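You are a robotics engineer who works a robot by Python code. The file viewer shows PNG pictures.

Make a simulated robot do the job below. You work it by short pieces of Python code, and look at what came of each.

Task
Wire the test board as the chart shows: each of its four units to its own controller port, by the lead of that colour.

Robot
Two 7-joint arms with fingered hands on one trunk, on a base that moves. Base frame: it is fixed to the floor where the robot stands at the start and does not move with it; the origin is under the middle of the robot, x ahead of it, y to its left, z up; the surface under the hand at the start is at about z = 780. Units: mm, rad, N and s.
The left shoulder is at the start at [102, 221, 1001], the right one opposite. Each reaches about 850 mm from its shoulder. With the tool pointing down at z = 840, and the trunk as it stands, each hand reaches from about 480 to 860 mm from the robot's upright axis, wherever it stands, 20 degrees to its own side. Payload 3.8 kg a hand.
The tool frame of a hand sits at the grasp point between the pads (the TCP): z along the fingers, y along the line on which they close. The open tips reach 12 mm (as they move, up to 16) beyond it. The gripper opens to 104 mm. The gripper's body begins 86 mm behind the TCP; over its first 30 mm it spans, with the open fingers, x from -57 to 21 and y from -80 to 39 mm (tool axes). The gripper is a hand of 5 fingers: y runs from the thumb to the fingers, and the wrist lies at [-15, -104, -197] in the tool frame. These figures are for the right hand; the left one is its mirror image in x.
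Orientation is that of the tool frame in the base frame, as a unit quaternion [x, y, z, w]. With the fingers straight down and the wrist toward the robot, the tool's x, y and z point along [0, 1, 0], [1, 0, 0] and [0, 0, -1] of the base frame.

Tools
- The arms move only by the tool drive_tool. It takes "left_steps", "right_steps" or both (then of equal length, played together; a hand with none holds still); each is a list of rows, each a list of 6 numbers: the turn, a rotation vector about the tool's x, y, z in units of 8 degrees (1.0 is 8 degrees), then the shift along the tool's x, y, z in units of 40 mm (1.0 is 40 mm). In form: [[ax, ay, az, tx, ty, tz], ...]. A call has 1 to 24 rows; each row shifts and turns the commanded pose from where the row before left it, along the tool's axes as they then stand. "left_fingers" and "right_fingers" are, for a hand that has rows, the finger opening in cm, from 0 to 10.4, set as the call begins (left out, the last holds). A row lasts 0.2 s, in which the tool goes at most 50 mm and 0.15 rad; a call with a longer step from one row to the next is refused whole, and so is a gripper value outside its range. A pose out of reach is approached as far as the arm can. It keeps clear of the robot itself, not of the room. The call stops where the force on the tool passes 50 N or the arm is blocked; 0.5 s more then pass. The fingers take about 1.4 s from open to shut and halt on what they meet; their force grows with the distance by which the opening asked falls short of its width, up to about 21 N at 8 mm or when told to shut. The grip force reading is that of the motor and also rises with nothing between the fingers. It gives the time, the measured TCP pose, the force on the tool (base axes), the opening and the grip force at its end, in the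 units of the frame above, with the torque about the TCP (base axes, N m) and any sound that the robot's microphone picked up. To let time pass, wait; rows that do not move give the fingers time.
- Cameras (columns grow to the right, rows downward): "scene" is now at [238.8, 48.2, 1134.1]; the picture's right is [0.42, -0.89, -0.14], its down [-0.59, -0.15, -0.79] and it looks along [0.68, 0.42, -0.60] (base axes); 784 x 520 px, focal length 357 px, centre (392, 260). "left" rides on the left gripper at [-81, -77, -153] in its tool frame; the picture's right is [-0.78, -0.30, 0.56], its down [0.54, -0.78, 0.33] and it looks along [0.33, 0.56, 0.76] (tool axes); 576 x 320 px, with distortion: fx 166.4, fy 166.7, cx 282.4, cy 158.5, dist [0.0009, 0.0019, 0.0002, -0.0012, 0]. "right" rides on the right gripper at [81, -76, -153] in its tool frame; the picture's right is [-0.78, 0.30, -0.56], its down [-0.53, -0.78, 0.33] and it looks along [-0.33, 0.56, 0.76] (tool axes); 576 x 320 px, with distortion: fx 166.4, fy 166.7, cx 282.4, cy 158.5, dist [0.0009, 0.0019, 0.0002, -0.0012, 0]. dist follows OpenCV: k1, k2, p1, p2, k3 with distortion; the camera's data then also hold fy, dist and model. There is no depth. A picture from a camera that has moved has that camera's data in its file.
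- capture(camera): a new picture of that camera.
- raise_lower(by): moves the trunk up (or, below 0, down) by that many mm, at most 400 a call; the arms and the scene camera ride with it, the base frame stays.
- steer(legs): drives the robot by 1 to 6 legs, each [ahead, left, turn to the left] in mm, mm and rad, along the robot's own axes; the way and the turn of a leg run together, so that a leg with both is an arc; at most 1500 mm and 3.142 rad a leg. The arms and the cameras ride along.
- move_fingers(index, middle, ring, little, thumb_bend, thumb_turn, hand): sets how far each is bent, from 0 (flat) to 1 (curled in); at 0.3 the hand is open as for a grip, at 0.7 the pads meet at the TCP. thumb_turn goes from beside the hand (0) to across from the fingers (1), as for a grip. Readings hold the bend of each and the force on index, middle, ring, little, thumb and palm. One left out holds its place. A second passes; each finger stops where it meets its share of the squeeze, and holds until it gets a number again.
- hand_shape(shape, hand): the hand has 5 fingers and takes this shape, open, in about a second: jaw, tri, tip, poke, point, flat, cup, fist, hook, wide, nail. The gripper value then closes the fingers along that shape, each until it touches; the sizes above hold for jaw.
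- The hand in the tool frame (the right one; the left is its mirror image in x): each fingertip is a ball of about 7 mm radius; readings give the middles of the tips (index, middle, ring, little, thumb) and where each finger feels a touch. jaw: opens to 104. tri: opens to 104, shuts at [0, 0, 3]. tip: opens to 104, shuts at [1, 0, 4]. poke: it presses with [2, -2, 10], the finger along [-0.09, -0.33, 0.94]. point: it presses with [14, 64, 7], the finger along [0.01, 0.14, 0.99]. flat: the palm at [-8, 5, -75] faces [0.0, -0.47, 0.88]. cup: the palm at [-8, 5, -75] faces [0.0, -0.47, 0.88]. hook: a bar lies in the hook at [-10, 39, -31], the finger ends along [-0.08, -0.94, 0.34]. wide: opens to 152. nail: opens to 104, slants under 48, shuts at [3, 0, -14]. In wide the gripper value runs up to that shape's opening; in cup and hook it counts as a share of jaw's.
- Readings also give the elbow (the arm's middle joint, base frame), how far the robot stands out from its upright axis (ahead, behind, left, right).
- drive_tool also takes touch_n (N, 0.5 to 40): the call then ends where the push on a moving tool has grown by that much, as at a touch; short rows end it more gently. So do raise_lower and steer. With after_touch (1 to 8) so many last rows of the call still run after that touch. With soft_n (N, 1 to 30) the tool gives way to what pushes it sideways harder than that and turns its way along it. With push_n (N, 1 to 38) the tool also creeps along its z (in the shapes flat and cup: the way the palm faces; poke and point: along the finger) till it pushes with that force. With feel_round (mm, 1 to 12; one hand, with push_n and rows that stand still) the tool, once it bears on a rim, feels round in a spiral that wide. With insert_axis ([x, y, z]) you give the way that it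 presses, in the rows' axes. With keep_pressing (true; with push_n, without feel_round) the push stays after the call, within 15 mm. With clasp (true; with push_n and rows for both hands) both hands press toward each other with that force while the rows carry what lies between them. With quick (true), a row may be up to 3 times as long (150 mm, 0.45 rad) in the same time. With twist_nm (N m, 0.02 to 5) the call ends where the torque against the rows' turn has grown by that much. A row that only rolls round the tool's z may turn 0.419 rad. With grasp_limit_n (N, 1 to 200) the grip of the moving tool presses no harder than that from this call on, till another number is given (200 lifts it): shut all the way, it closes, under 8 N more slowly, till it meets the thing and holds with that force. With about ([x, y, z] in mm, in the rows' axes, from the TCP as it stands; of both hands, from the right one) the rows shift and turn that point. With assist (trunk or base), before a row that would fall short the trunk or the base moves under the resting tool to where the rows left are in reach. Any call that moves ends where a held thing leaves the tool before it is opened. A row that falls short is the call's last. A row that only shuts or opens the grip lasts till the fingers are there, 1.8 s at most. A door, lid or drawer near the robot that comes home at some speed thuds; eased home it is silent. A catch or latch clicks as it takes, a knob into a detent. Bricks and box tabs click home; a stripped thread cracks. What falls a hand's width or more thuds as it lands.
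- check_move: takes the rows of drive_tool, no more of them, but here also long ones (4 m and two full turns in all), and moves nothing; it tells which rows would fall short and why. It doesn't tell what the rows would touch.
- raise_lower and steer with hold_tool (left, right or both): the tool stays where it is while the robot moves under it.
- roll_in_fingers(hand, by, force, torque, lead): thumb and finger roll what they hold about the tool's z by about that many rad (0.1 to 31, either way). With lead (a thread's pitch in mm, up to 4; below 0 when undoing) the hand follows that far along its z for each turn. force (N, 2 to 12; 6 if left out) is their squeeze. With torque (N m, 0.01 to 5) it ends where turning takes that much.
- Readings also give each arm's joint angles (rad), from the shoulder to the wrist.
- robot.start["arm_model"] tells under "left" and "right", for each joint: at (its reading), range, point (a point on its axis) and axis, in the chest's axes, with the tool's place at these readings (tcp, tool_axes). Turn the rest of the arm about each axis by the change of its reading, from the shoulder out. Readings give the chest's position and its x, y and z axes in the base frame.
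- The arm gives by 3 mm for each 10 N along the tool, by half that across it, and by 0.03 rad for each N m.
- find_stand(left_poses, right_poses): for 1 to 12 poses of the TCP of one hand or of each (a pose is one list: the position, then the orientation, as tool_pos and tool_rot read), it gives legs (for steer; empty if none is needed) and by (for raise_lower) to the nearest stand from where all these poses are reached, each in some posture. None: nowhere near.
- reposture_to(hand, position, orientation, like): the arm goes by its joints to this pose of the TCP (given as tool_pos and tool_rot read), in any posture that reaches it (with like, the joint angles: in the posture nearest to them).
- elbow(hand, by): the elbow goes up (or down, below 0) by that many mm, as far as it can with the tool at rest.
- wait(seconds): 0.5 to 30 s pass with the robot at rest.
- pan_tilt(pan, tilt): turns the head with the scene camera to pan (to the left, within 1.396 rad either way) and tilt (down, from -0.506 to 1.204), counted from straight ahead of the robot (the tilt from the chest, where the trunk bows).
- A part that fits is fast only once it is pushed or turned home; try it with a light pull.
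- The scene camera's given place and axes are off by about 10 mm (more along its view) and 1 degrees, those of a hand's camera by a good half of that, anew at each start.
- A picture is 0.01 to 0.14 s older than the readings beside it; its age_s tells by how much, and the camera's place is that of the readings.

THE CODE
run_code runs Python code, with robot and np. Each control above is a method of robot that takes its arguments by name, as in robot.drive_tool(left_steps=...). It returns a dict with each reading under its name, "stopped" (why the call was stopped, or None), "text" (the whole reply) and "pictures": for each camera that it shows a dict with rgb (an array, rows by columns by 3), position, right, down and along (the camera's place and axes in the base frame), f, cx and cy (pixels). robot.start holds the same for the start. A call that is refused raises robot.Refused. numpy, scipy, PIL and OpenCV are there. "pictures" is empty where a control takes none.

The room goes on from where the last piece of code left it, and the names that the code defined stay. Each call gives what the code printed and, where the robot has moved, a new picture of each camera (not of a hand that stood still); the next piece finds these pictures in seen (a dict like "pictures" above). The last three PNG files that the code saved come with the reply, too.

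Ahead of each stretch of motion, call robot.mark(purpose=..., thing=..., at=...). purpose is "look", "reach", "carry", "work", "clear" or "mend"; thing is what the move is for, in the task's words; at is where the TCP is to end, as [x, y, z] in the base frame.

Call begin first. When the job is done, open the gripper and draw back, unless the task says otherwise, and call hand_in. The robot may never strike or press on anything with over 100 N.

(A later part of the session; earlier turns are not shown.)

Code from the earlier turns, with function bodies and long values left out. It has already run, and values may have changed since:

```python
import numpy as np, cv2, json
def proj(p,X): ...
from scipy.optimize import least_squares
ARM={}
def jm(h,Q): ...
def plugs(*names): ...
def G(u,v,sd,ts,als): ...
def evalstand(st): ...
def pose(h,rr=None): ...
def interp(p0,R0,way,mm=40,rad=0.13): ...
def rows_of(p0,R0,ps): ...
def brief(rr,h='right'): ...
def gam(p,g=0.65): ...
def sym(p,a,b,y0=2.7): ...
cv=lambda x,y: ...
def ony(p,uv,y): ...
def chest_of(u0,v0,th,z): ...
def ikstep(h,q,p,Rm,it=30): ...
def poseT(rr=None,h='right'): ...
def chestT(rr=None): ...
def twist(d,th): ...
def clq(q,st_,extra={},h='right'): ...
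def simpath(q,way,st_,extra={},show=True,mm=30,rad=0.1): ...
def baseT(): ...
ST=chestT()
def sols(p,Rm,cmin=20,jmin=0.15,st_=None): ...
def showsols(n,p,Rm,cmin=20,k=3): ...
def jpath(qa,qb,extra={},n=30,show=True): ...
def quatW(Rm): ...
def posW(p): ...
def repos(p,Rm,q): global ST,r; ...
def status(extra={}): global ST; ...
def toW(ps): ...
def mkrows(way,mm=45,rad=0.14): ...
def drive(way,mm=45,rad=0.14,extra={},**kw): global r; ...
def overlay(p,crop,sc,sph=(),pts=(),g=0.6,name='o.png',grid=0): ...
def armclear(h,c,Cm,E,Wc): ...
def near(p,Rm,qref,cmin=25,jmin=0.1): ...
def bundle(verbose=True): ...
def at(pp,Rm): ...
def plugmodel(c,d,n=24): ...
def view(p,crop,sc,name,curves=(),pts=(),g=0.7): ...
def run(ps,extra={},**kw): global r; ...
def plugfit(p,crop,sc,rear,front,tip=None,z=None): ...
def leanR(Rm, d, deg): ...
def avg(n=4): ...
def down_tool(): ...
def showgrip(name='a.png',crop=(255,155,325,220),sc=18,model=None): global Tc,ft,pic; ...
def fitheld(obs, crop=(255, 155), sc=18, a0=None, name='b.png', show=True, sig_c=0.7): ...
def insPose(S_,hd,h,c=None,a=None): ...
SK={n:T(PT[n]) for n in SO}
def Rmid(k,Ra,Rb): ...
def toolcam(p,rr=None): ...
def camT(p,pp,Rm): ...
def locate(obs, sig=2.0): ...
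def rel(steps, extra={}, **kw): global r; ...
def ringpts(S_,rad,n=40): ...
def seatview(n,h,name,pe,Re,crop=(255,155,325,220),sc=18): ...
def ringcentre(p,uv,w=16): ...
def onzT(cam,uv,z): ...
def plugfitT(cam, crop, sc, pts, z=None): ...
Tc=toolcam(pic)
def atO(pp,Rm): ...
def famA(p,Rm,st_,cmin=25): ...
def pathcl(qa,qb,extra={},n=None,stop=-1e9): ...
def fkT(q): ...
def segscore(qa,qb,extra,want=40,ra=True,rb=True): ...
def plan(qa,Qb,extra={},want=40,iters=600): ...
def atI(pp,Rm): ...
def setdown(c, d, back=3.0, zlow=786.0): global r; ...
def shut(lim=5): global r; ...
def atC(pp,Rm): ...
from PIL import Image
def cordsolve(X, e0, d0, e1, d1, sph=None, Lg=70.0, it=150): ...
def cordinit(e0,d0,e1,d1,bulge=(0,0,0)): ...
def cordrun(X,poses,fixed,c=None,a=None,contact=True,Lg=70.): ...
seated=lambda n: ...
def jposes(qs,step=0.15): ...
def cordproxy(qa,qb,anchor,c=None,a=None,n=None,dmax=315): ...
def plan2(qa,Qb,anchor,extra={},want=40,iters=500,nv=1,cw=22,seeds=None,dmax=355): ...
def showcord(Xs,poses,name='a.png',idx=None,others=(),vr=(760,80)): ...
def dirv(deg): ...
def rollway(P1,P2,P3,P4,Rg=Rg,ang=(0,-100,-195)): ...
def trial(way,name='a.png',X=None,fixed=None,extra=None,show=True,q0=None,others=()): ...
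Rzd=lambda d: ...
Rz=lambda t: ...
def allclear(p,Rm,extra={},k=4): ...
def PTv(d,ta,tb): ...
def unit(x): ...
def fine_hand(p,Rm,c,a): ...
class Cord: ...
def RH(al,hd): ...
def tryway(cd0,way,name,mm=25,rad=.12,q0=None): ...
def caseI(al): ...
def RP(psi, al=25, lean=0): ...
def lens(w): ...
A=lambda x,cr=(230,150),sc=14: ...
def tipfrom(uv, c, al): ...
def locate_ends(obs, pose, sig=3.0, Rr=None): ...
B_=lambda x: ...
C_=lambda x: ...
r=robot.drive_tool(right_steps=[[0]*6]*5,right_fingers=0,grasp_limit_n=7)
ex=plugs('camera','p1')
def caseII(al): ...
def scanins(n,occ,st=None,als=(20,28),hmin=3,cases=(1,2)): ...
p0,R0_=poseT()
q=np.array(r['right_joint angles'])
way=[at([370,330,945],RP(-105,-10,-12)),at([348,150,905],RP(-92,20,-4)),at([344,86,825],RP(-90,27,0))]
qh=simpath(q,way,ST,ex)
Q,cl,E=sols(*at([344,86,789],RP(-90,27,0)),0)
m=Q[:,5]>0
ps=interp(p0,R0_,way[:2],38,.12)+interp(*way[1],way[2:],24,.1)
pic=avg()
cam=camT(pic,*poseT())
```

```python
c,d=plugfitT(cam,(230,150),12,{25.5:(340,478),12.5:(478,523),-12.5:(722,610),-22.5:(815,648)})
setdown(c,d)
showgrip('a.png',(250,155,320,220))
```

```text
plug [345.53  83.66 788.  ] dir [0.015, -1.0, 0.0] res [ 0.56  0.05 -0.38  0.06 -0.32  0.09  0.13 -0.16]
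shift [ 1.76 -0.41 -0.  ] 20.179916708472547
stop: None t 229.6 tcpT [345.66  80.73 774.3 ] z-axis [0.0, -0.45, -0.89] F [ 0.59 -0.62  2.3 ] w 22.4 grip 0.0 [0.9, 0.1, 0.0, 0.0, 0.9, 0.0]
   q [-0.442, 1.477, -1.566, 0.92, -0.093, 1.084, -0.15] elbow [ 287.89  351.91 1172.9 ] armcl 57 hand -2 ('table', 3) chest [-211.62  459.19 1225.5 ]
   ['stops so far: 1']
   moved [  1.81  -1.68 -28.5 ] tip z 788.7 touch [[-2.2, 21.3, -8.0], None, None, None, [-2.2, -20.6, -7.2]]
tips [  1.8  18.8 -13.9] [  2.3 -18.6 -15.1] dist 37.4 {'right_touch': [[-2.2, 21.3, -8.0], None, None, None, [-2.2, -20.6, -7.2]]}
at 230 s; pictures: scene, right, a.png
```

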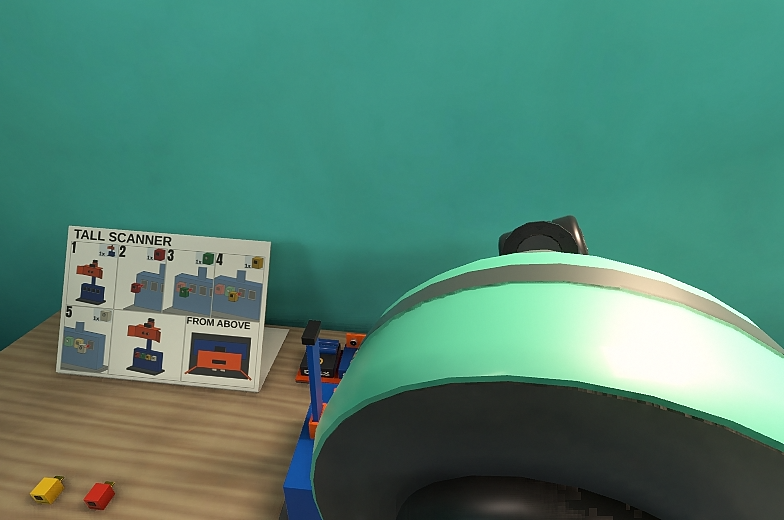

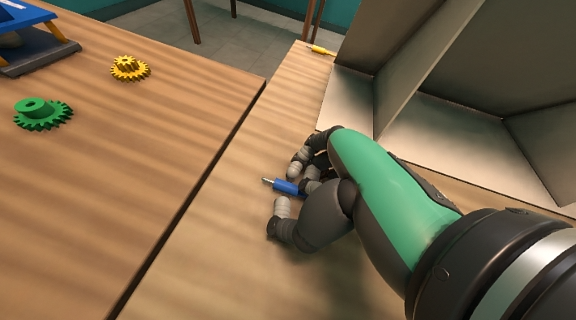

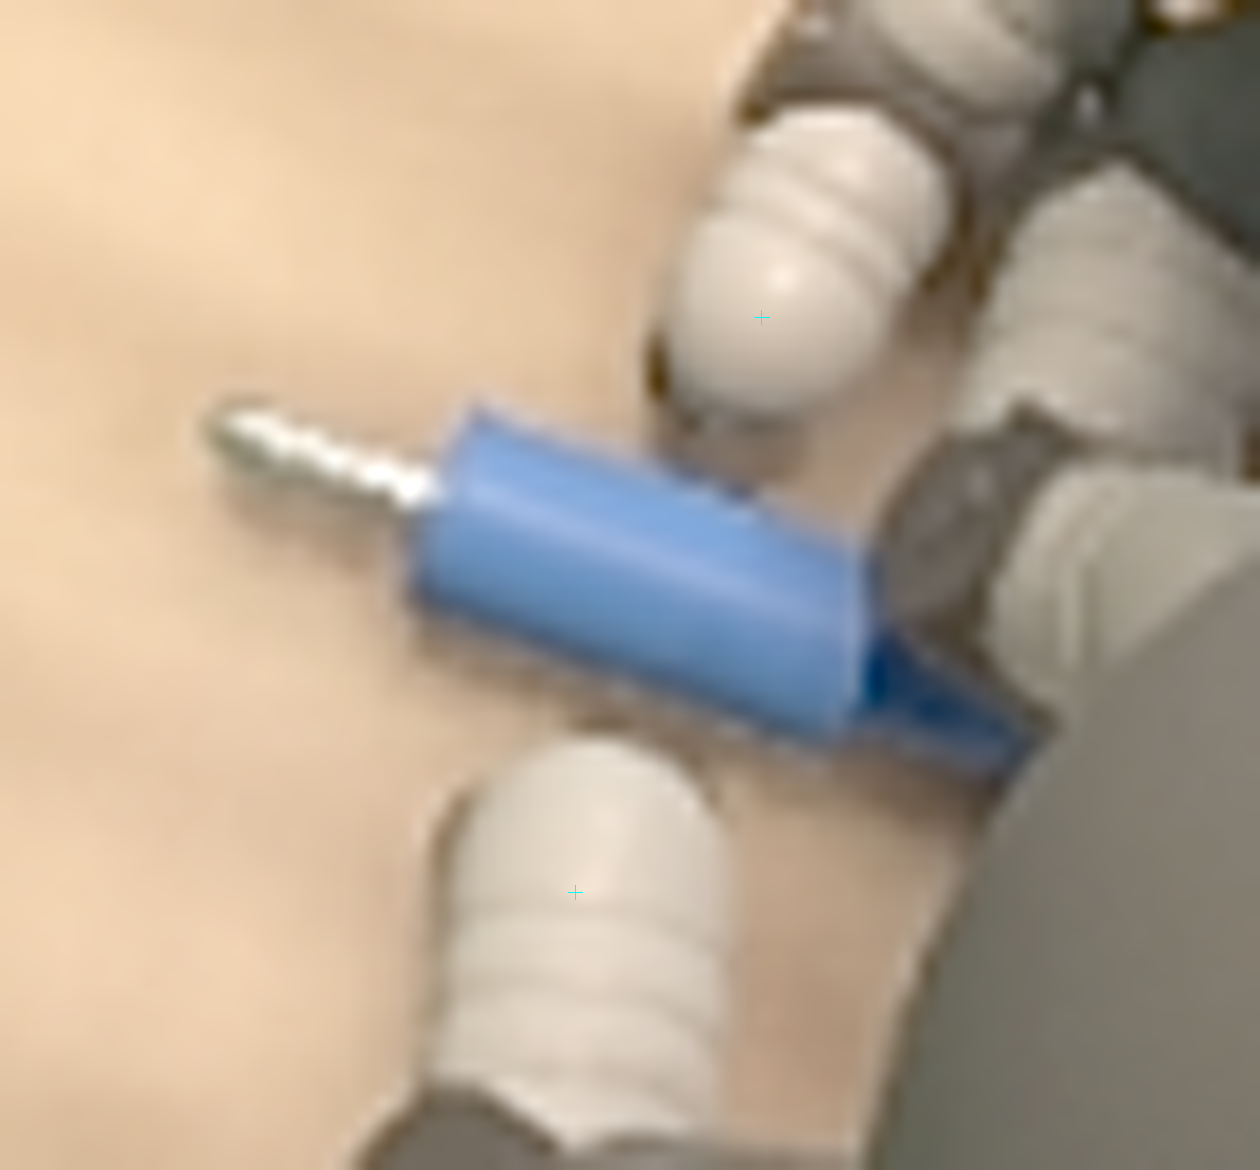

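```python
shut()
if r['right_gripper_width']>4:
    robot.mark(purpose='carry',thing='blue lead, first plug, to port 2',at=posW(insPose(SK['p2'],-148,-13)[0]))
    rel([(0,0,7)]*4,extra=ex)
showgrip('a.png',(250,155,320,220))
```

```text
stop: None t 231.7 tcpT [345.76  80.71 773.1 ] z-axis [0.0, -0.45, -0.89] F [-0.    0.51  4.  ] w 8.1 grip 5.1 [5.9, 0.1, 0.1, 0.0, 4.0, 0.1]
   q [-0.44, 1.475, -1.566, 0.915, -0.096, 1.086, -0.148] elbow [ 288.15  351.15 1171.9 ] armcl 56 hand -2 ('table', 3) chest [-211.72  459.21 1225.5 ]
   ['stops so far: 1']
stop: None t 233.0 tcpT [345.92  78.95 800.3 ] z-axis [0.0, -0.45, -0.89] F [0.57 0.3  0.3 ] w 6.5 grip 2.8 [2.5, 0.1, 0.0, 0.1, 2.6, 0.0]
   q [-0.473, 1.562, -1.583, 1.018, -0.045, 1.068, -0.195] elbow [ 292.28  362.98 1198.6 ] armcl 77 hand 24 ('table', 3) chest [-211.44  459.06 1225.5 ]
   ['stops so far: 1']
   moved [ 0.17 -1.76 27.2 ] tip z 814.7 touch [[2.8, 3.2, -11.6], None, None, None, [2.8, -7.7, -13.4]]
tips [  2.6   9.  -13.4] [  3.1 -13.4 -15. ] dist 22.5 {'right_touch': [[2.8, 3.2, -11.6], None, None, None, [2.8, -7.7, -13.4]]}
at 233 s; pictures: scene, right, a.png
```

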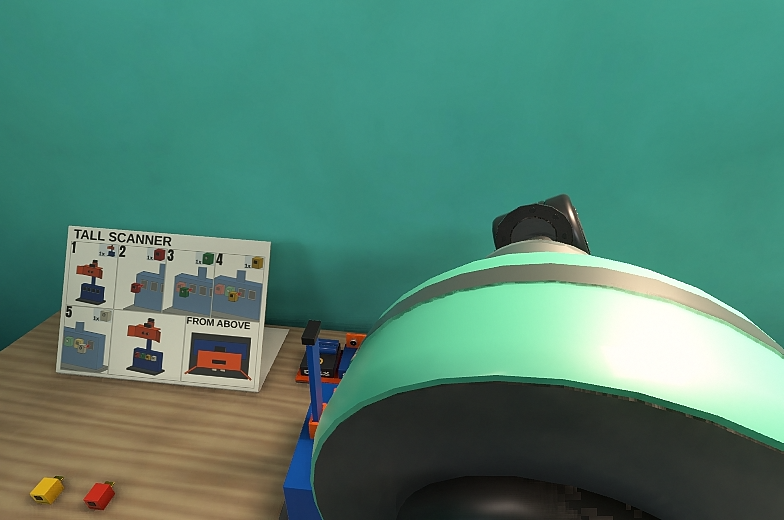

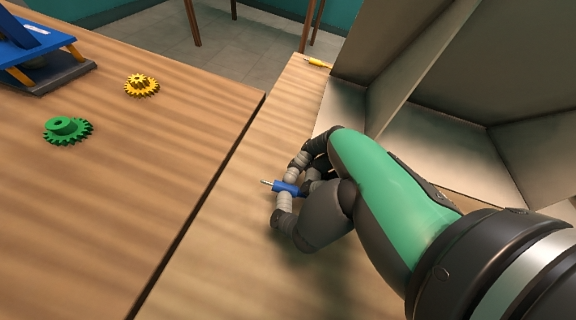

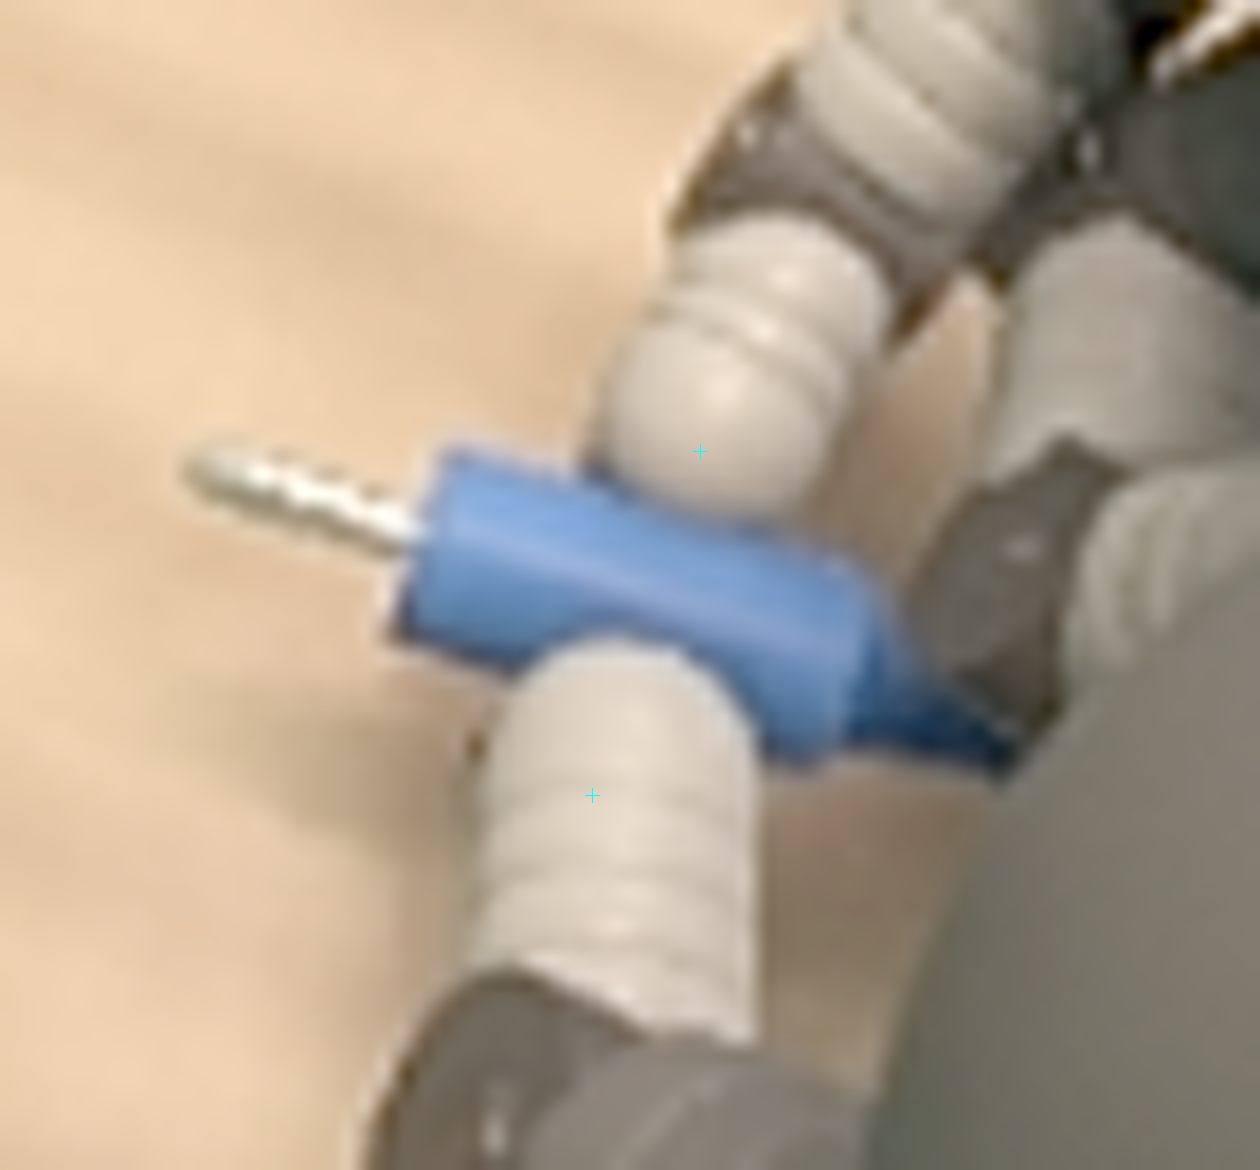

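```python
c_,a_=fitheld({25.5:(186,464),12.5:(420,541),-12.5:(840,678),-22.5:(1005,742)},crop=(250,155),a0=[.89,-.05,.45],show=False)
hc=c_;ha=unit(np.array([np.cos(np.radians(26)),-0.05,np.sin(np.radians(26))]))
p0,R0_=poseT();q=np.array(r['right_joint angles'])
for top in (RP(-150,27,20),RP(-165,15,25),RP(-130,20,35),RP(-170,0,30)):
    way=[atC([340,190,950],RP(-100,27,5)),atC([315,270,1130],Rmid(RP(-100,27,5),top,.7) if False else interp(p0,RP(-100,27,5),[(p0,top)],1e9,.05)[-4][1]),atC([300,150,1210],top)]
    simpath(q,way,ST,ex);print()
```

```text
centre [  3.56  -1.98 -12.77] axis [0.899, -0.039, 0.436] alpha 25.9 tip [26.04 -2.95 -1.87] +- [0.96 1.17 2.5 ] contact [  2.8   -2.25 -12.5 ] cost 3.3
   -> [336.49 187.96 937.23] q [-0.46, 2.05, -1.55, 1.43, -0.02, 1.31, -0.08] elbow [ 291.17  435.91 1315.62] arm 81 (end 81) hand 46 ('rib1', 1) err 0.0
   -> [ 309.49  273.11 1118.19] q [0.17, 2.37, -1.9, 1.4, 0.1, 1.98, 0.45] elbow [ 224.33  365.35 1409.77] arm 61 (end 81) hand 57 ('rib1', 1) err 14.6
   -> [ 294.58  154.15 1198.47] q [0.16, 2.39, -2.44, 1.21, 0.15, 1.98, 0.12] elbow [ 210.94  356.34 1420.06] arm 95 (end 162) hand 96 ('wall', 20) err 128.1

   -> [336.49 187.96 937.23] q [-0.46, 2.05, -1.55, 1.43, -0.02, 1.31, -0.08] elbow [ 291.17  435.91 1315.62] arm 81 (end 81) hand 46 ('rib1', 1) err 0.0
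   -> [ 312.44  276.32 1118.46] q [0.62, 2.5, -2.01, 1.36, 0.17, 1.97, 0.73] elbow [ 175.75  279.57 1401.52] arm 67 (end 114) hand 56 ('rib1', 1) err 0.0
   -> [ 298.22  157.18 1198.82] q [0.85, 2.54, -2.03, 1.28, -0.02, 1.98, 0.9] elbow [ 156.83  239.39 1373.63] arm 109 (end 122) hand 109 ('wall', 20) err 111.6

   -> [336.49 187.96 937.23] q [-0.46, 2.05, -1.55, 1.43, -0.02, 1.31, -0.08] elbow [ 291.17  435.91 1315.62] arm 81 (end 81) hand 46 ('rib1', 1) err 0.0
   -> [ 307.65  273.72 1119.43] q [-0.17, 2.3, -1.82, 1.46, 0.08, 1.98, -0.06] elbow [ 251.43  423.17 1392.34] arm 52 (end 79) hand 52 ('wall', 20) err 40.7
   -> [ 292.29  155.14 1200.31] q [-0.17, 2.05, -2.54, 1.27, 0.1, 1.98, -0.68] elbow [ 272.92  388.54 1346.26] arm 91 (end 154) hand 92 ('wall', 20) err 126.9

   -> [336.49 187.96 937.23] q [-0.46, 2.05, -1.55, 1.43, -0.02, 1.31, -0.08] elbow [ 291.17  435.91 1315.62] arm 81 (end 81) hand 46 ('rib1', 1) err 0.0
   -> [ 315.98  278.1  1119.37] q [0.4, 2.46, -2.24, 1.45, 0.56, 1.98, 0.41] elbow [ 189.74  314.65 1416.81] arm 72 (end 165) hand 55 ('rib1', 1) err 0.0
   -> [ 302.1   158.6  1199.93] q [0.78, 2.54, -2.28, 1.21, 0.35, 1.98, 0.7] elbow [ 154.45  243.81 1381.66] arm 155 (end 170) hand 126 ('chart', 3) err 92.5
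at 233 s; pictures: none, as the robot has not moved
```

```python
def toppose(target,gwant,qrefs,x0,wq=1.0):
    rg=ARM['right']['rng']
    def f(qq):
        p,Rm=fkT(qq);e=p+Rm@(hc-22.5*ha);d=-Rm@ha;h=e+45*d*[1,1,0];g=Rm.T@[0,0,-1.]
        lim=np.maximum(0,rg[:,0]+.25-qq)+np.maximum(0,qq-rg[:,1]+.25)
        return np.r_[(h-target)/5,(g-gwant)*5,np.ravel([(qq-x)*wq for x in qrefs]),lim*30]
    o=least_squares(f,x0);qq=o.x;p,Rm=fkT(qq);print('q',qq.round(2).tolist(),'tcp',p.round(0),'g',(Rm.T@[0,0,-1.]).round(2),'flange',(Rm@[0,.47,.88]).round(2),'pin',(Rm@ha).round(2),clq(qq,ST,ex),'cost %.1f'%o.cost);return qq
wH=insPose(SK['p2'],-148,70);qH=near(*wH,[-0.2,2.0,-1.5,1.85,1.6,1.25,-1.1])
tops=[]
for g in ([-.3,-.6,.74],[0,-.8,.6],[.2,-.9,.3],[-.4,0,.9]):
    for x0 in([0.3,2.2,-2,1.5,0.3,1.5,0.5],[1.0,2.2,-2.2,1.9,0.8,1.0,0.5]):
        tops.append(toppose(np.array([335,165,1205.]),np.array(g),[q,qH],np.array(x0),0.4))
```

```text
pick [-0.13, 2.02, -1.56, 1.87, 1.64, 1.42, -1.07] cl 97 [ 285.29  401.19 1322.17]
q [-0.88, 2.13, -1.87, 1.25, -0.14, 1.57, -1.12] tcp [ 344.   96. 1194.] g [-0.31 -0.59  0.75] flange [-0.74 -0.55 -0.38] pin [ 0.27 -0.96 -0.08] (np.float64(48.95569242308659), (49.509975576231454, 'wall', 20), array([ 291.94,  482.54, 1306.15])) cost 0.5
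q [-0.82, 2.33, -2.32, 2.28, 2.1, 1.77, 1.67] tcp [ 364.  226. 1191.] g [-0.32 -0.35  0.88] flange [ 0.79  0.05 -0.61] pin [ 0.31  0.94 -0.12] (np.float64(181.93158594611924), (180.40120545919467, 'chart', 3), array([ 264.22,  519.55, 1355.43])) cost 2.9
q [-0.84, 2.33, -2.32, 2.29, 2.08, 1.77, 1.41] tcp [ 356.  222. 1186.] g [-0.09 -0.38  0.92] flange [ 0.77  0.01 -0.63] pin [ 0.19  0.92 -0.34] (np.float64(181.93158594611924), (170.41671265549587, 'chart', 3), array([ 263.83,  523.72, 1353.78])) cost 5.8
q [-0.9, 2.12, -1.72, 1.26, -0.4, 1.57, -1.31] tcp [ 343.  100. 1192.] g [-0.01 -0.79  0.61] flange [-0.78 -0.59 -0.16] pin [ 0.29 -0.91 -0.3 ] (np.float64(42.11862326844039), (40.47111865276952, 'wall', 17), array([ 294.08,  483.48, 1298.17])) cost 0.6
q [-0.9, 2.09, -1.56, 1.32, -0.75, 1.63, -1.35] tcp [ 336.   99. 1195.] g [ 0.2  -0.92  0.33] flange [-0.77 -0.62  0.15] pin [ 0.19 -0.91 -0.37] (np.float64(53.336602850301006), (50.936702903612286, 'wall', 17), array([ 296.86,  478.54, 1289.54])) cost 0.8
q [-0.9, 2.09, -1.56, 1.32, -0.75, 1.63, -1.35] tcp [ 336.   99. 1195.] g [ 0.2  -0.92  0.33] flange [-0.77 -0.62  0.15] pin [ 0.19 -0.91 -0.37] (np.float64(53.33922284981054), (50.93603704269583, 'wall', 17), array([ 296.86,  478.54, 1289.55])) cost 0.8
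q [-0.63, 2.21, -2.22, 1.36, 0.33, 1.54, -0.94] tcp [ 335.   96. 1191.] g [-0.41  0.    0.91] flange [-0.47 -0.35 -0.8 ] pin [ 0.03 -1.   -0.03] (np.float64(111.1768117162693), (111.69100763181325, 'wall', 20), array([ 274.25,  472.33, 1353.8 ])) cost 0.4
q [-0.63, 2.21, -2.22, 1.36, 0.33, 1.54, -0.94] tcp [ 335.   96. 1191.] g [-0.41  0.    0.91] flange [-0.47 -0.35 -0.8 ] pin [ 0.03 -1.   -0.03] (np.float64(111.17685334035411), (111.6910491072232, 'wall', 20), array([ 274.25,  472.33, 1353.8 ])) cost 0.4
at 233 s; pictures: none, as the robot has not moved
```

```python
Rg=RP(-90,27,0)
up=[atC([342,100,950],Rg),atC([335,105,1140],Rg),atC([332,100,1208],Rg)]
qt=simpath(q,up,ST,ex)
dn=[atC([328,165,1165],RP(-105,22,-5)),atC([325,255,1095],RP(-135,10,-5)),atC([350,370,1020],RP(-165,0,0)),atC([385,450,965],RP(-170,-25,8)),atC([415,485,930],RP(-157,-52,8)),insPose(SK['p2'],-148,55),insPose(SK['p2'],-148,-13)]
simpath(qt,dn,ST,ex)
for w in dn: print((w[1].T@unit(np.array([340,200,790])-w[0])).round(2))
```

```text
-> [340.02  97.38 937.01] q [-0.52, 1.97, -1.72, 1.41, 0.08, 1.08, -0.39] elbow [ 295.91  423.5  1297.24] arm 98 (end 107) hand 52 ('table', 3) err 0.0
   -> [ 333.02  102.38 1127.01] q [-0.49, 2.3, -2.02, 1.51, 0.1, 1.33, -0.66] elbow [ 260.42  470.37 1378.69] arm 108 (end 114) hand 71 ('rib1', 12) err 0.0
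   -> [ 330.02   97.38 1195.01] q [-0.44, 2.36, -2.15, 1.43, 0.07, 1.45, -0.76] elbow [ 248.82  470.44 1395.75] arm 115 (end 117) hand 116 ('wall', 20) err 0.0
   -> [ 326.82  163.78 1151.7 ] q [-0.5, 2.4, -2.04, 1.52, 0.23, 1.56, -0.53] elbow [ 245.16  487.89 1397.36] arm 116 (end 117) hand 116 ('wall', 20) err 0.0
   -> [ 325.33  256.5  1081.68] q [-0.47, 2.4, -1.94, 1.64, 0.58, 1.67, -0.14] elbow [ 246.52  483.46 1396.54] arm 116 (end 130) hand 98 ('chart', 1) err 0.0
   -> [ 352.93  372.84 1007.23] q [-0.44, 2.44, -1.74, 1.86, 1.02, 1.49, 0.21] elbow [ 240.9   489.57 1402.48] arm 132 (end 158) hand 95 ('rib2', 1) err 0.0
   -> [392.91 454.81 955.31] q [-0.23, 2.38, -1.63, 2.06, 1.45, 1.24, -0.21] elbow [ 241.41  447.09 1407.06] arm 113 (end 113) hand 38 ('chart', 17) err 0.0
   -> [425.24 492.24 925.27] q [-0.07, 2.14, -1.63, 1.98, 1.62, 1.33, -0.83] elbow [ 270.99  401.52 1355.33] arm 83 (end 83) hand 40 ('chart', 17) err 0.0
   -> [441.06 505.89 898.8 ] q [-0.04, 1.98, -1.61, 1.83, 1.62, 1.38, -1.09] elbow [ 287.15  388.83 1310.34] arm 88 (end 95) hand 23 ('pl_p1', 0) err 0.0
   -> [441.06 505.89 830.8 ] q [-0.03, 1.75, -1.6, 1.65, 1.63, 1.36, -1.13] elbow [ 297.76  379.31 1246.02] arm 75 (end 75) hand 4 ('board', 3) err 0.0
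[-0.47  0.08  0.88]
[-0.07 -0.08  0.99]
[ 0.21 -0.59  0.78]
[ 0.46 -0.85  0.25]
[ 0.6  -0.76 -0.27]
[ 0.57 -0.64 -0.52]
[ 0.41 -0.66 -0.63]
at 233 s; pictures: none, as the robot has not moved
```

```python
ps=interp(p0,R0_,up[:2],28)+interp(*up[1],up[2:],7);print(len(ps))
run(ps,extra=ex,grasp_limit_n=13)
showgrip('a.png',(250,155,320,220))
pl=robot.capture(camera='left')['pictures']['left'];Image.fromarray(pl['rgb']).crop((376,0,576,200)).resize((1000,1000),Image.LANCZOS).save('l.png')
```

```text
22
stop: None t 237.7 tcpT [ 328.92   99.46 1194.5 ] z-axis [-0.0, -0.46, -0.89] F [-0.59  0.11 -0.1 ] w 6.5 grip 5.6 [4.6, 0.0, 0.1, 0.1, 4.4, 0.0]
   q [-0.424, 2.375, -2.138, 1.433, 0.04, 1.452, -0.738] elbow [ 245.78  471.33 1401.2 ] armcl 118 hand 118 ('wall', 20) chest [-212.31  459.84 1223.5 ]
   ['stops so far: 1']
   pinch [ 329.74  104.28 1208.89] err [-1.1   2.09 -0.51] rot 0.005
tips [  3.4   9.4 -14.3] [  3.1 -13.4 -15. ] dist 22.8 {'right_touch': [[3.2, 4.3, -13.3], None, None, None, [1.8, -8.1, -13.0]]}
at 240 s; pictures: scene, right, a.png, l.png
```

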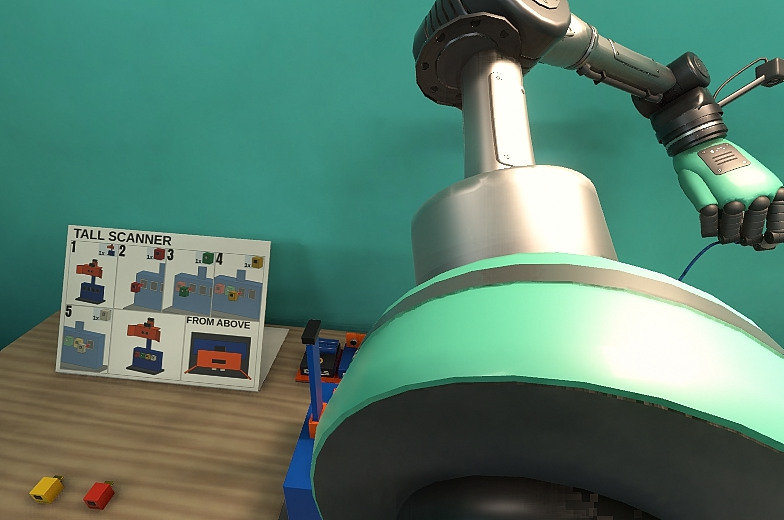

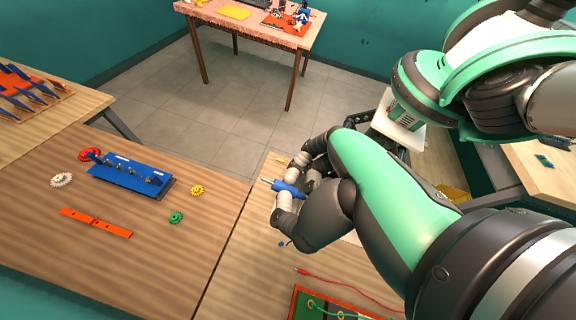

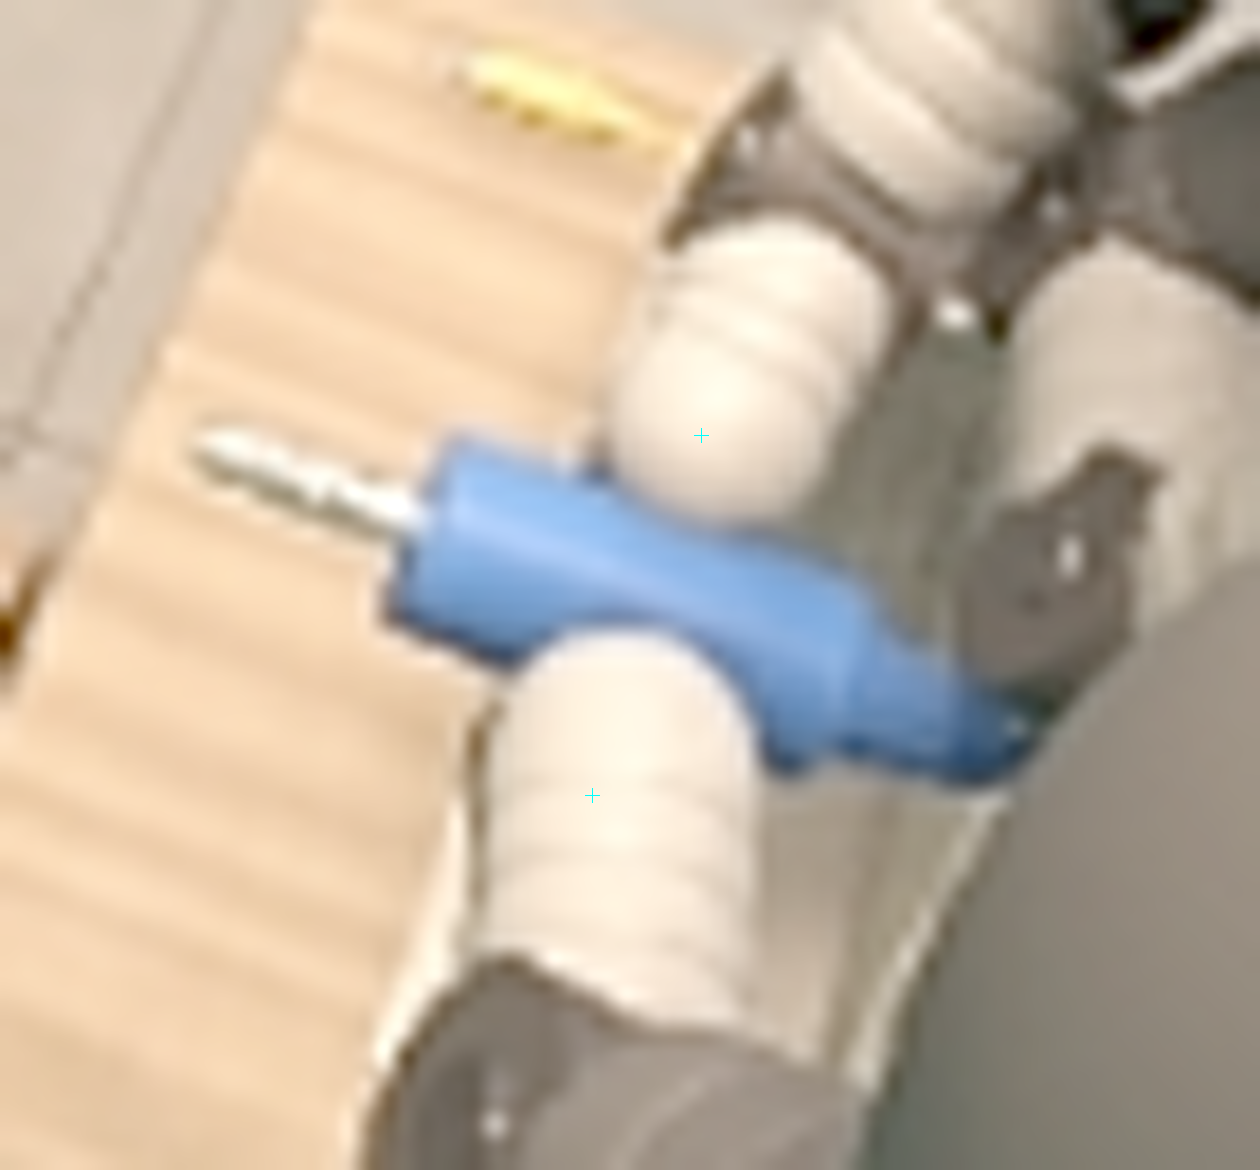

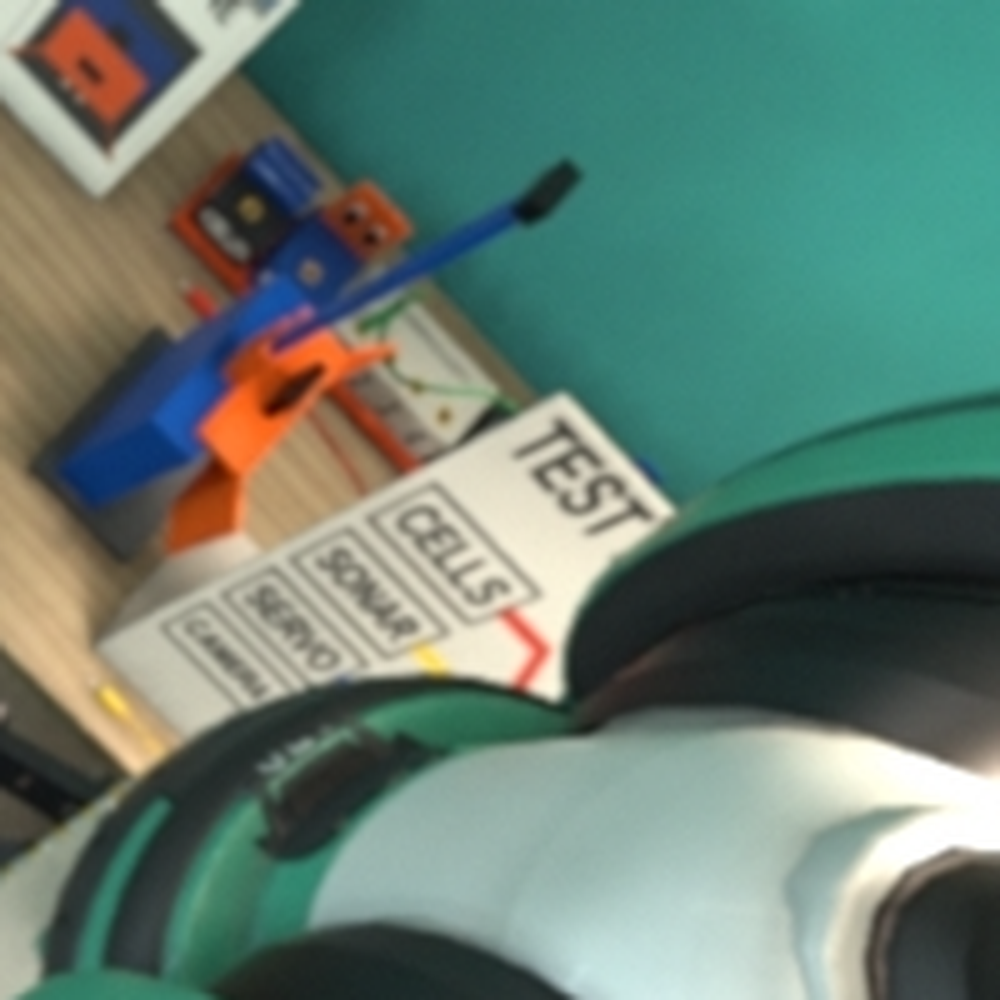

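```python
ims=[]
for k in range(4):
    pp=robot.capture(camera='right');pk=pp['pictures']['right'];ims.append(cv2.resize(pk['rgb'][215:295,240:330],None,fx=4,fy=4,interpolation=cv2.INTER_CUBIC))
    im=pk['rgb'][225:300,230:340].astype(int);m=(im[...,2]-im[...,0])>25;ys,xs=np.where(m)
    if len(xs): print(pp.get('time_s'),onzT(camT(pk,*poseT()),np.array([230+xs.mean(),225+ys.mean()]),830))
Image.fromarray(np.hstack(ims)).save('a.png')
```

```text
None [331.75 154.62 830.  ]
None [331.34 152.63 830.  ]
None [331.34 152.63 830.  ]
None [331.34 152.63 830.  ]
at 245 s; pictures: a.png
```

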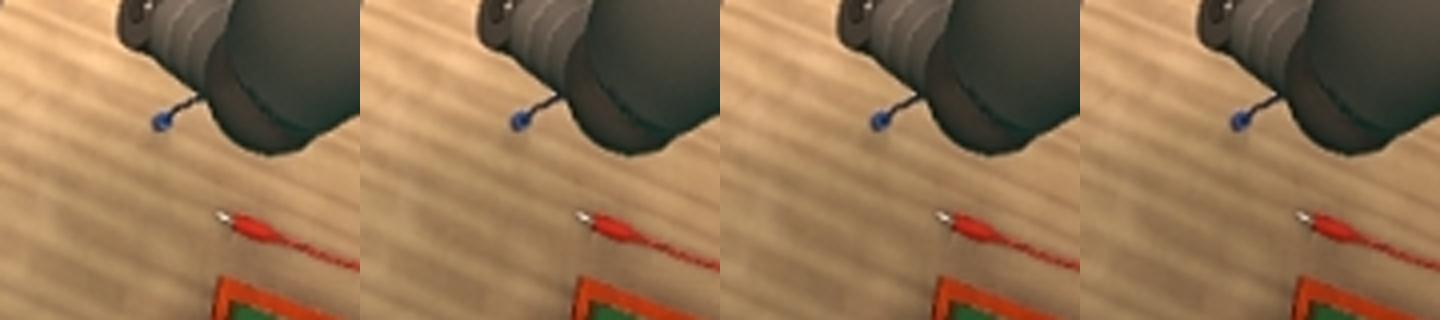

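```python
p0,R0_=poseT()
dn=[atC([332,106,1190],Rg),atC([330,165,1160],RP(-105,22,-5)),atC([328,255,1090],RP(-135,10,-5)),atC([352,360,1015],RP(-165,0,0)),atC([392,440,965],RP(-172,-20,8))]
simpath(np.array(r['right_joint angles']),dn,ST,ex)
ps=interp(p0,R0_,dn[:1],10)+interp(*dn[0],dn[1:],24,.12);print(len(ps))
run(ps,extra=ex)
showgrip('a.png',(250,155,320,220))
```

```text
-> [ 330.02  103.38 1177.01] q [-0.44, 2.37, -2.1, 1.46, 0.05, 1.42, -0.71] elbow [ 246.58  472.19 1395.45] arm 117 (end 117) hand 118 ('wall', 20) err 0.0
   -> [ 328.82  163.78 1146.7 ] q [-0.46, 2.4, -2.03, 1.51, 0.21, 1.56, -0.5] elbow [ 242.78  483.15 1398.55] arm 114 (end 115) hand 115 ('wall', 20) err 0.0
   -> [ 328.33  256.5  1076.68] q [-0.43, 2.39, -1.94, 1.63, 0.56, 1.66, -0.12] elbow [ 244.64  477.35 1397.22] arm 114 (end 127) hand 98 ('chart', 1) err 0.0
   -> [ 354.93  362.84 1002.23] q [-0.39, 2.41, -1.76, 1.83, 0.99, 1.48, 0.22] elbow [ 242.32  476.43 1400.38] arm 129 (end 156) hand 96 ('rib2', 1) err 0.0
   -> [399.16 444.5  954.6 ] q [-0.21, 2.37, -1.64, 1.99, 1.37, 1.23, -0.06] elbow [ 241.99  443.1  1403.2 ] arm 131 (end 131) hand 53 ('chart', 17) err 0.0
21
stop: None t 249.5 tcpT [400.21 445.11 955.8 ] z-axis [0.32, 0.18, -0.93] F [ 0.9  -0.07  0.8 ] w 6.1 grip 6.2 [4.1, 0.1, 0.0, 0.1, 4.0, 0.0]
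   q [-0.201, 2.367, -1.646, 1.981, 1.365, 1.227, -0.059] elbow [ 243.19  440.66 1404.8 ] armcl 132 hand 54 ('chart', 17) chest [-212.29  458.92 1225.1 ]
   ['stops so far: 1']
   pinch [393.35 441.44 968.85] err [1.06 0.61 1.2 ] rot 0.003
tips [  4.1   7.6 -14.2] [  4.  -13.6 -15.3] dist 21.2 {'right_touch': [[2.9, 2.9, -11.3], None, None, None, [2.8, -8.4, -12.7]]}
at 249 s; pictures: scene, right, a.png
```

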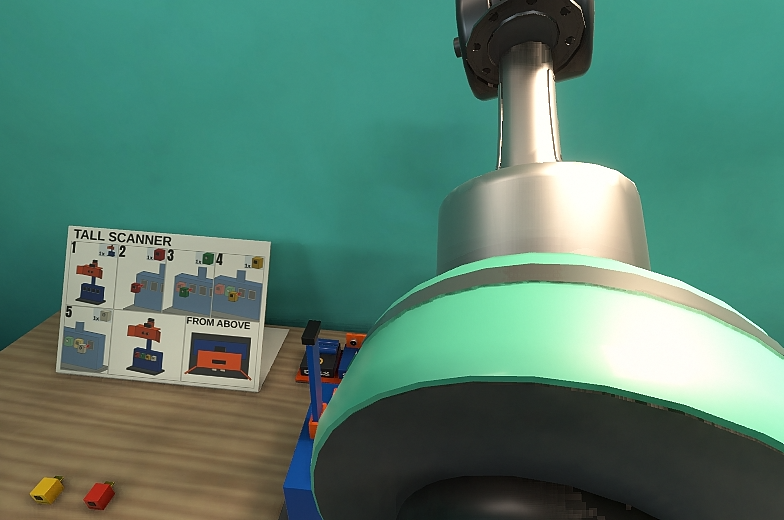

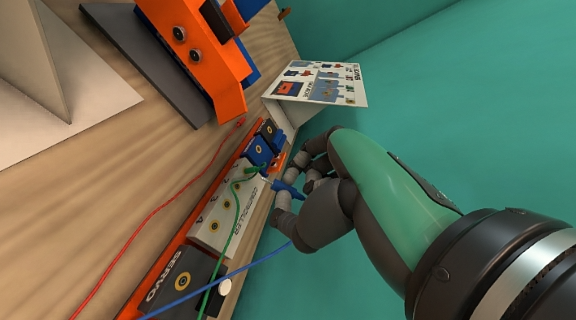

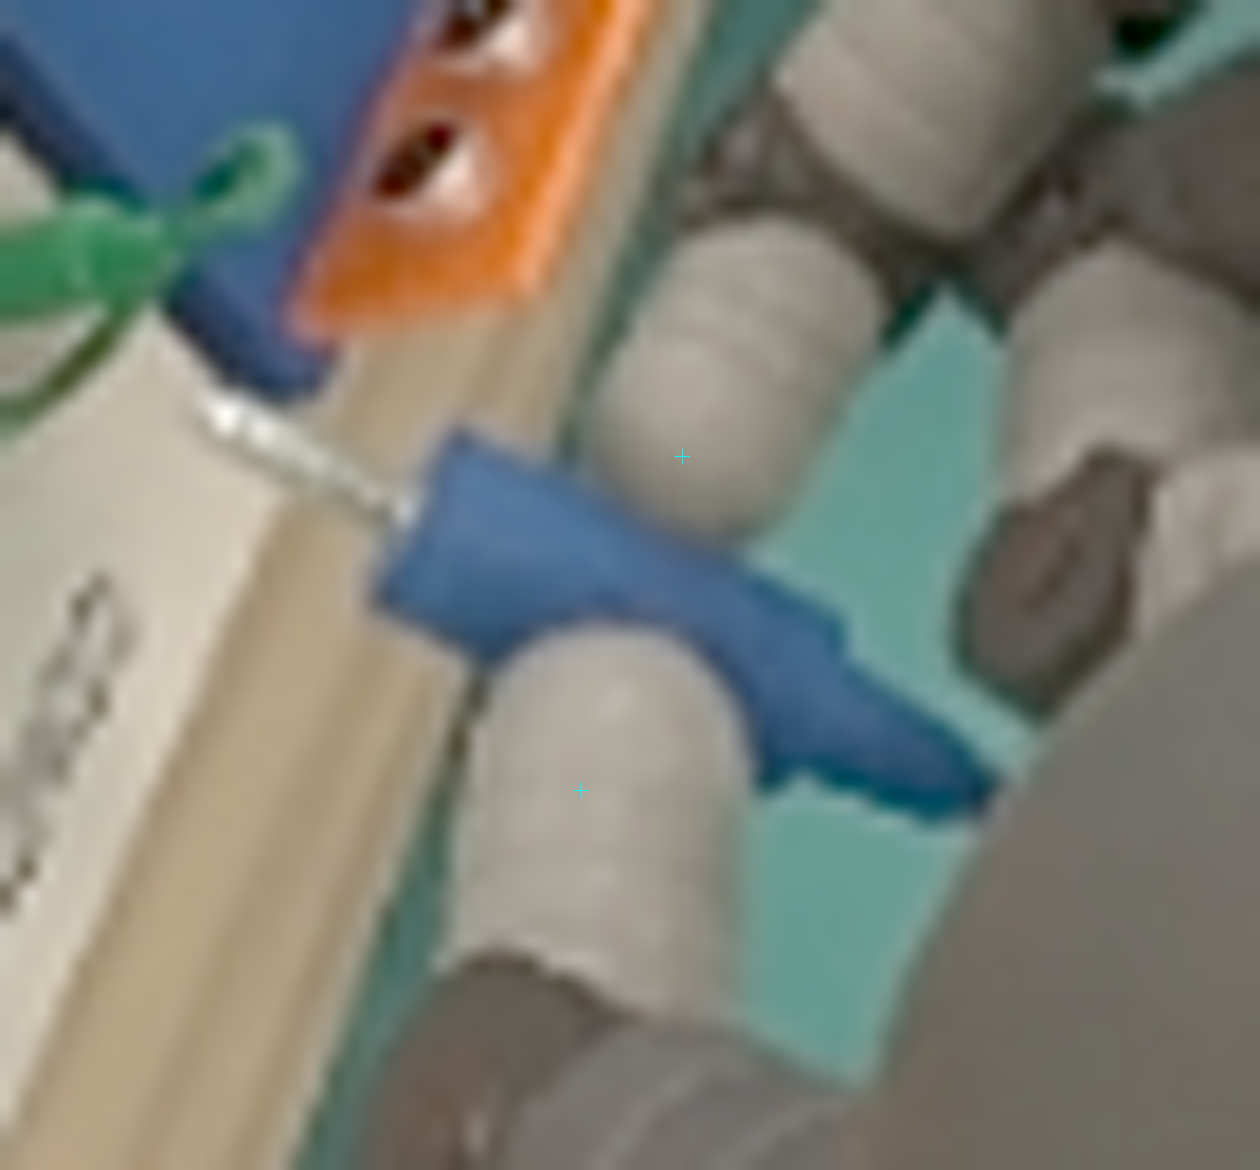

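```python
def fitheld2(obs,crop,sc,a0,ay0=0.,say=0.09,cy=None):
    tch=r.get('right_touch');m=(np.array(tch[0])+np.array(tch[4]))/2
    def f(x):
        c=x[:3];a=unit(x[3:]);res=[]
        for s_,uv in obs.items(): res+=list((proj(Tc,c+s_*a)-(np.array(crop)+np.array(uv)/sc))/0.3)
        e=m-c;al=e@a;res+=list((e-al*a)/0.7);res+=[(al+2.5)/2.5,(a[1]-ay0)/say,(np.linalg.norm(x[3:])-1)*100]
        return res
    o=least_squares(f,np.r_[m+2.5*np.array(a0),a0]);c=o.x[:3];a=unit(o.x[3:])
    print('centre',c,'axis',a.round(3).tolist(),'alpha %.1f'%np.degrees(np.arctan2(a[2],abs(a[0]))),'tip',c+25.5*a,'cost %.1f'%o.cost);return c,a
ob={25.5:(200,402),12.5:(416,514),-12.5:(806,712),-22.5:(962,792)}
cands=[fitheld2(ob,(250,155),18,ha,ay,0.01) for ay in(-0.05,0.02,0.09,0.16)]
ims=[]
for c,a in cands:
    view(Tc,(255,170,312,205),11,'t.png',plugmodel(c,a),g=0.55);ims.append(np.array(Image.open('t.png')))
Image.fromarray(np.vstack([np.hstack(ims[:2]),np.hstack(ims[2:])])).save('a.png')
view(Tc,(255,170,312,205),24,'b.png',g=0.5)
```

```text
centre [  4.47  -2.79 -13.31] axis [0.982, -0.018, 0.186] alpha 10.7 tip [29.52 -3.24 -8.56] cost 18.4
centre [  4.24  -2.46 -12.57] axis [0.965, 0.03, 0.26] alpha 15.1 tip [28.85 -1.7  -5.95] cost 4.1
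centre [  4.15  -2.15 -11.9 ] axis [0.927, 0.088, 0.365] alpha 21.5 tip [27.78  0.09 -2.58] cost 2.2
centre [  4.39  -2.06 -11.66] axis [0.859, 0.152, 0.488] alpha 29.6 tip [26.3   1.82  0.79] cost 5.3
at 249 s; pictures: t.png, a.png, b.png
```

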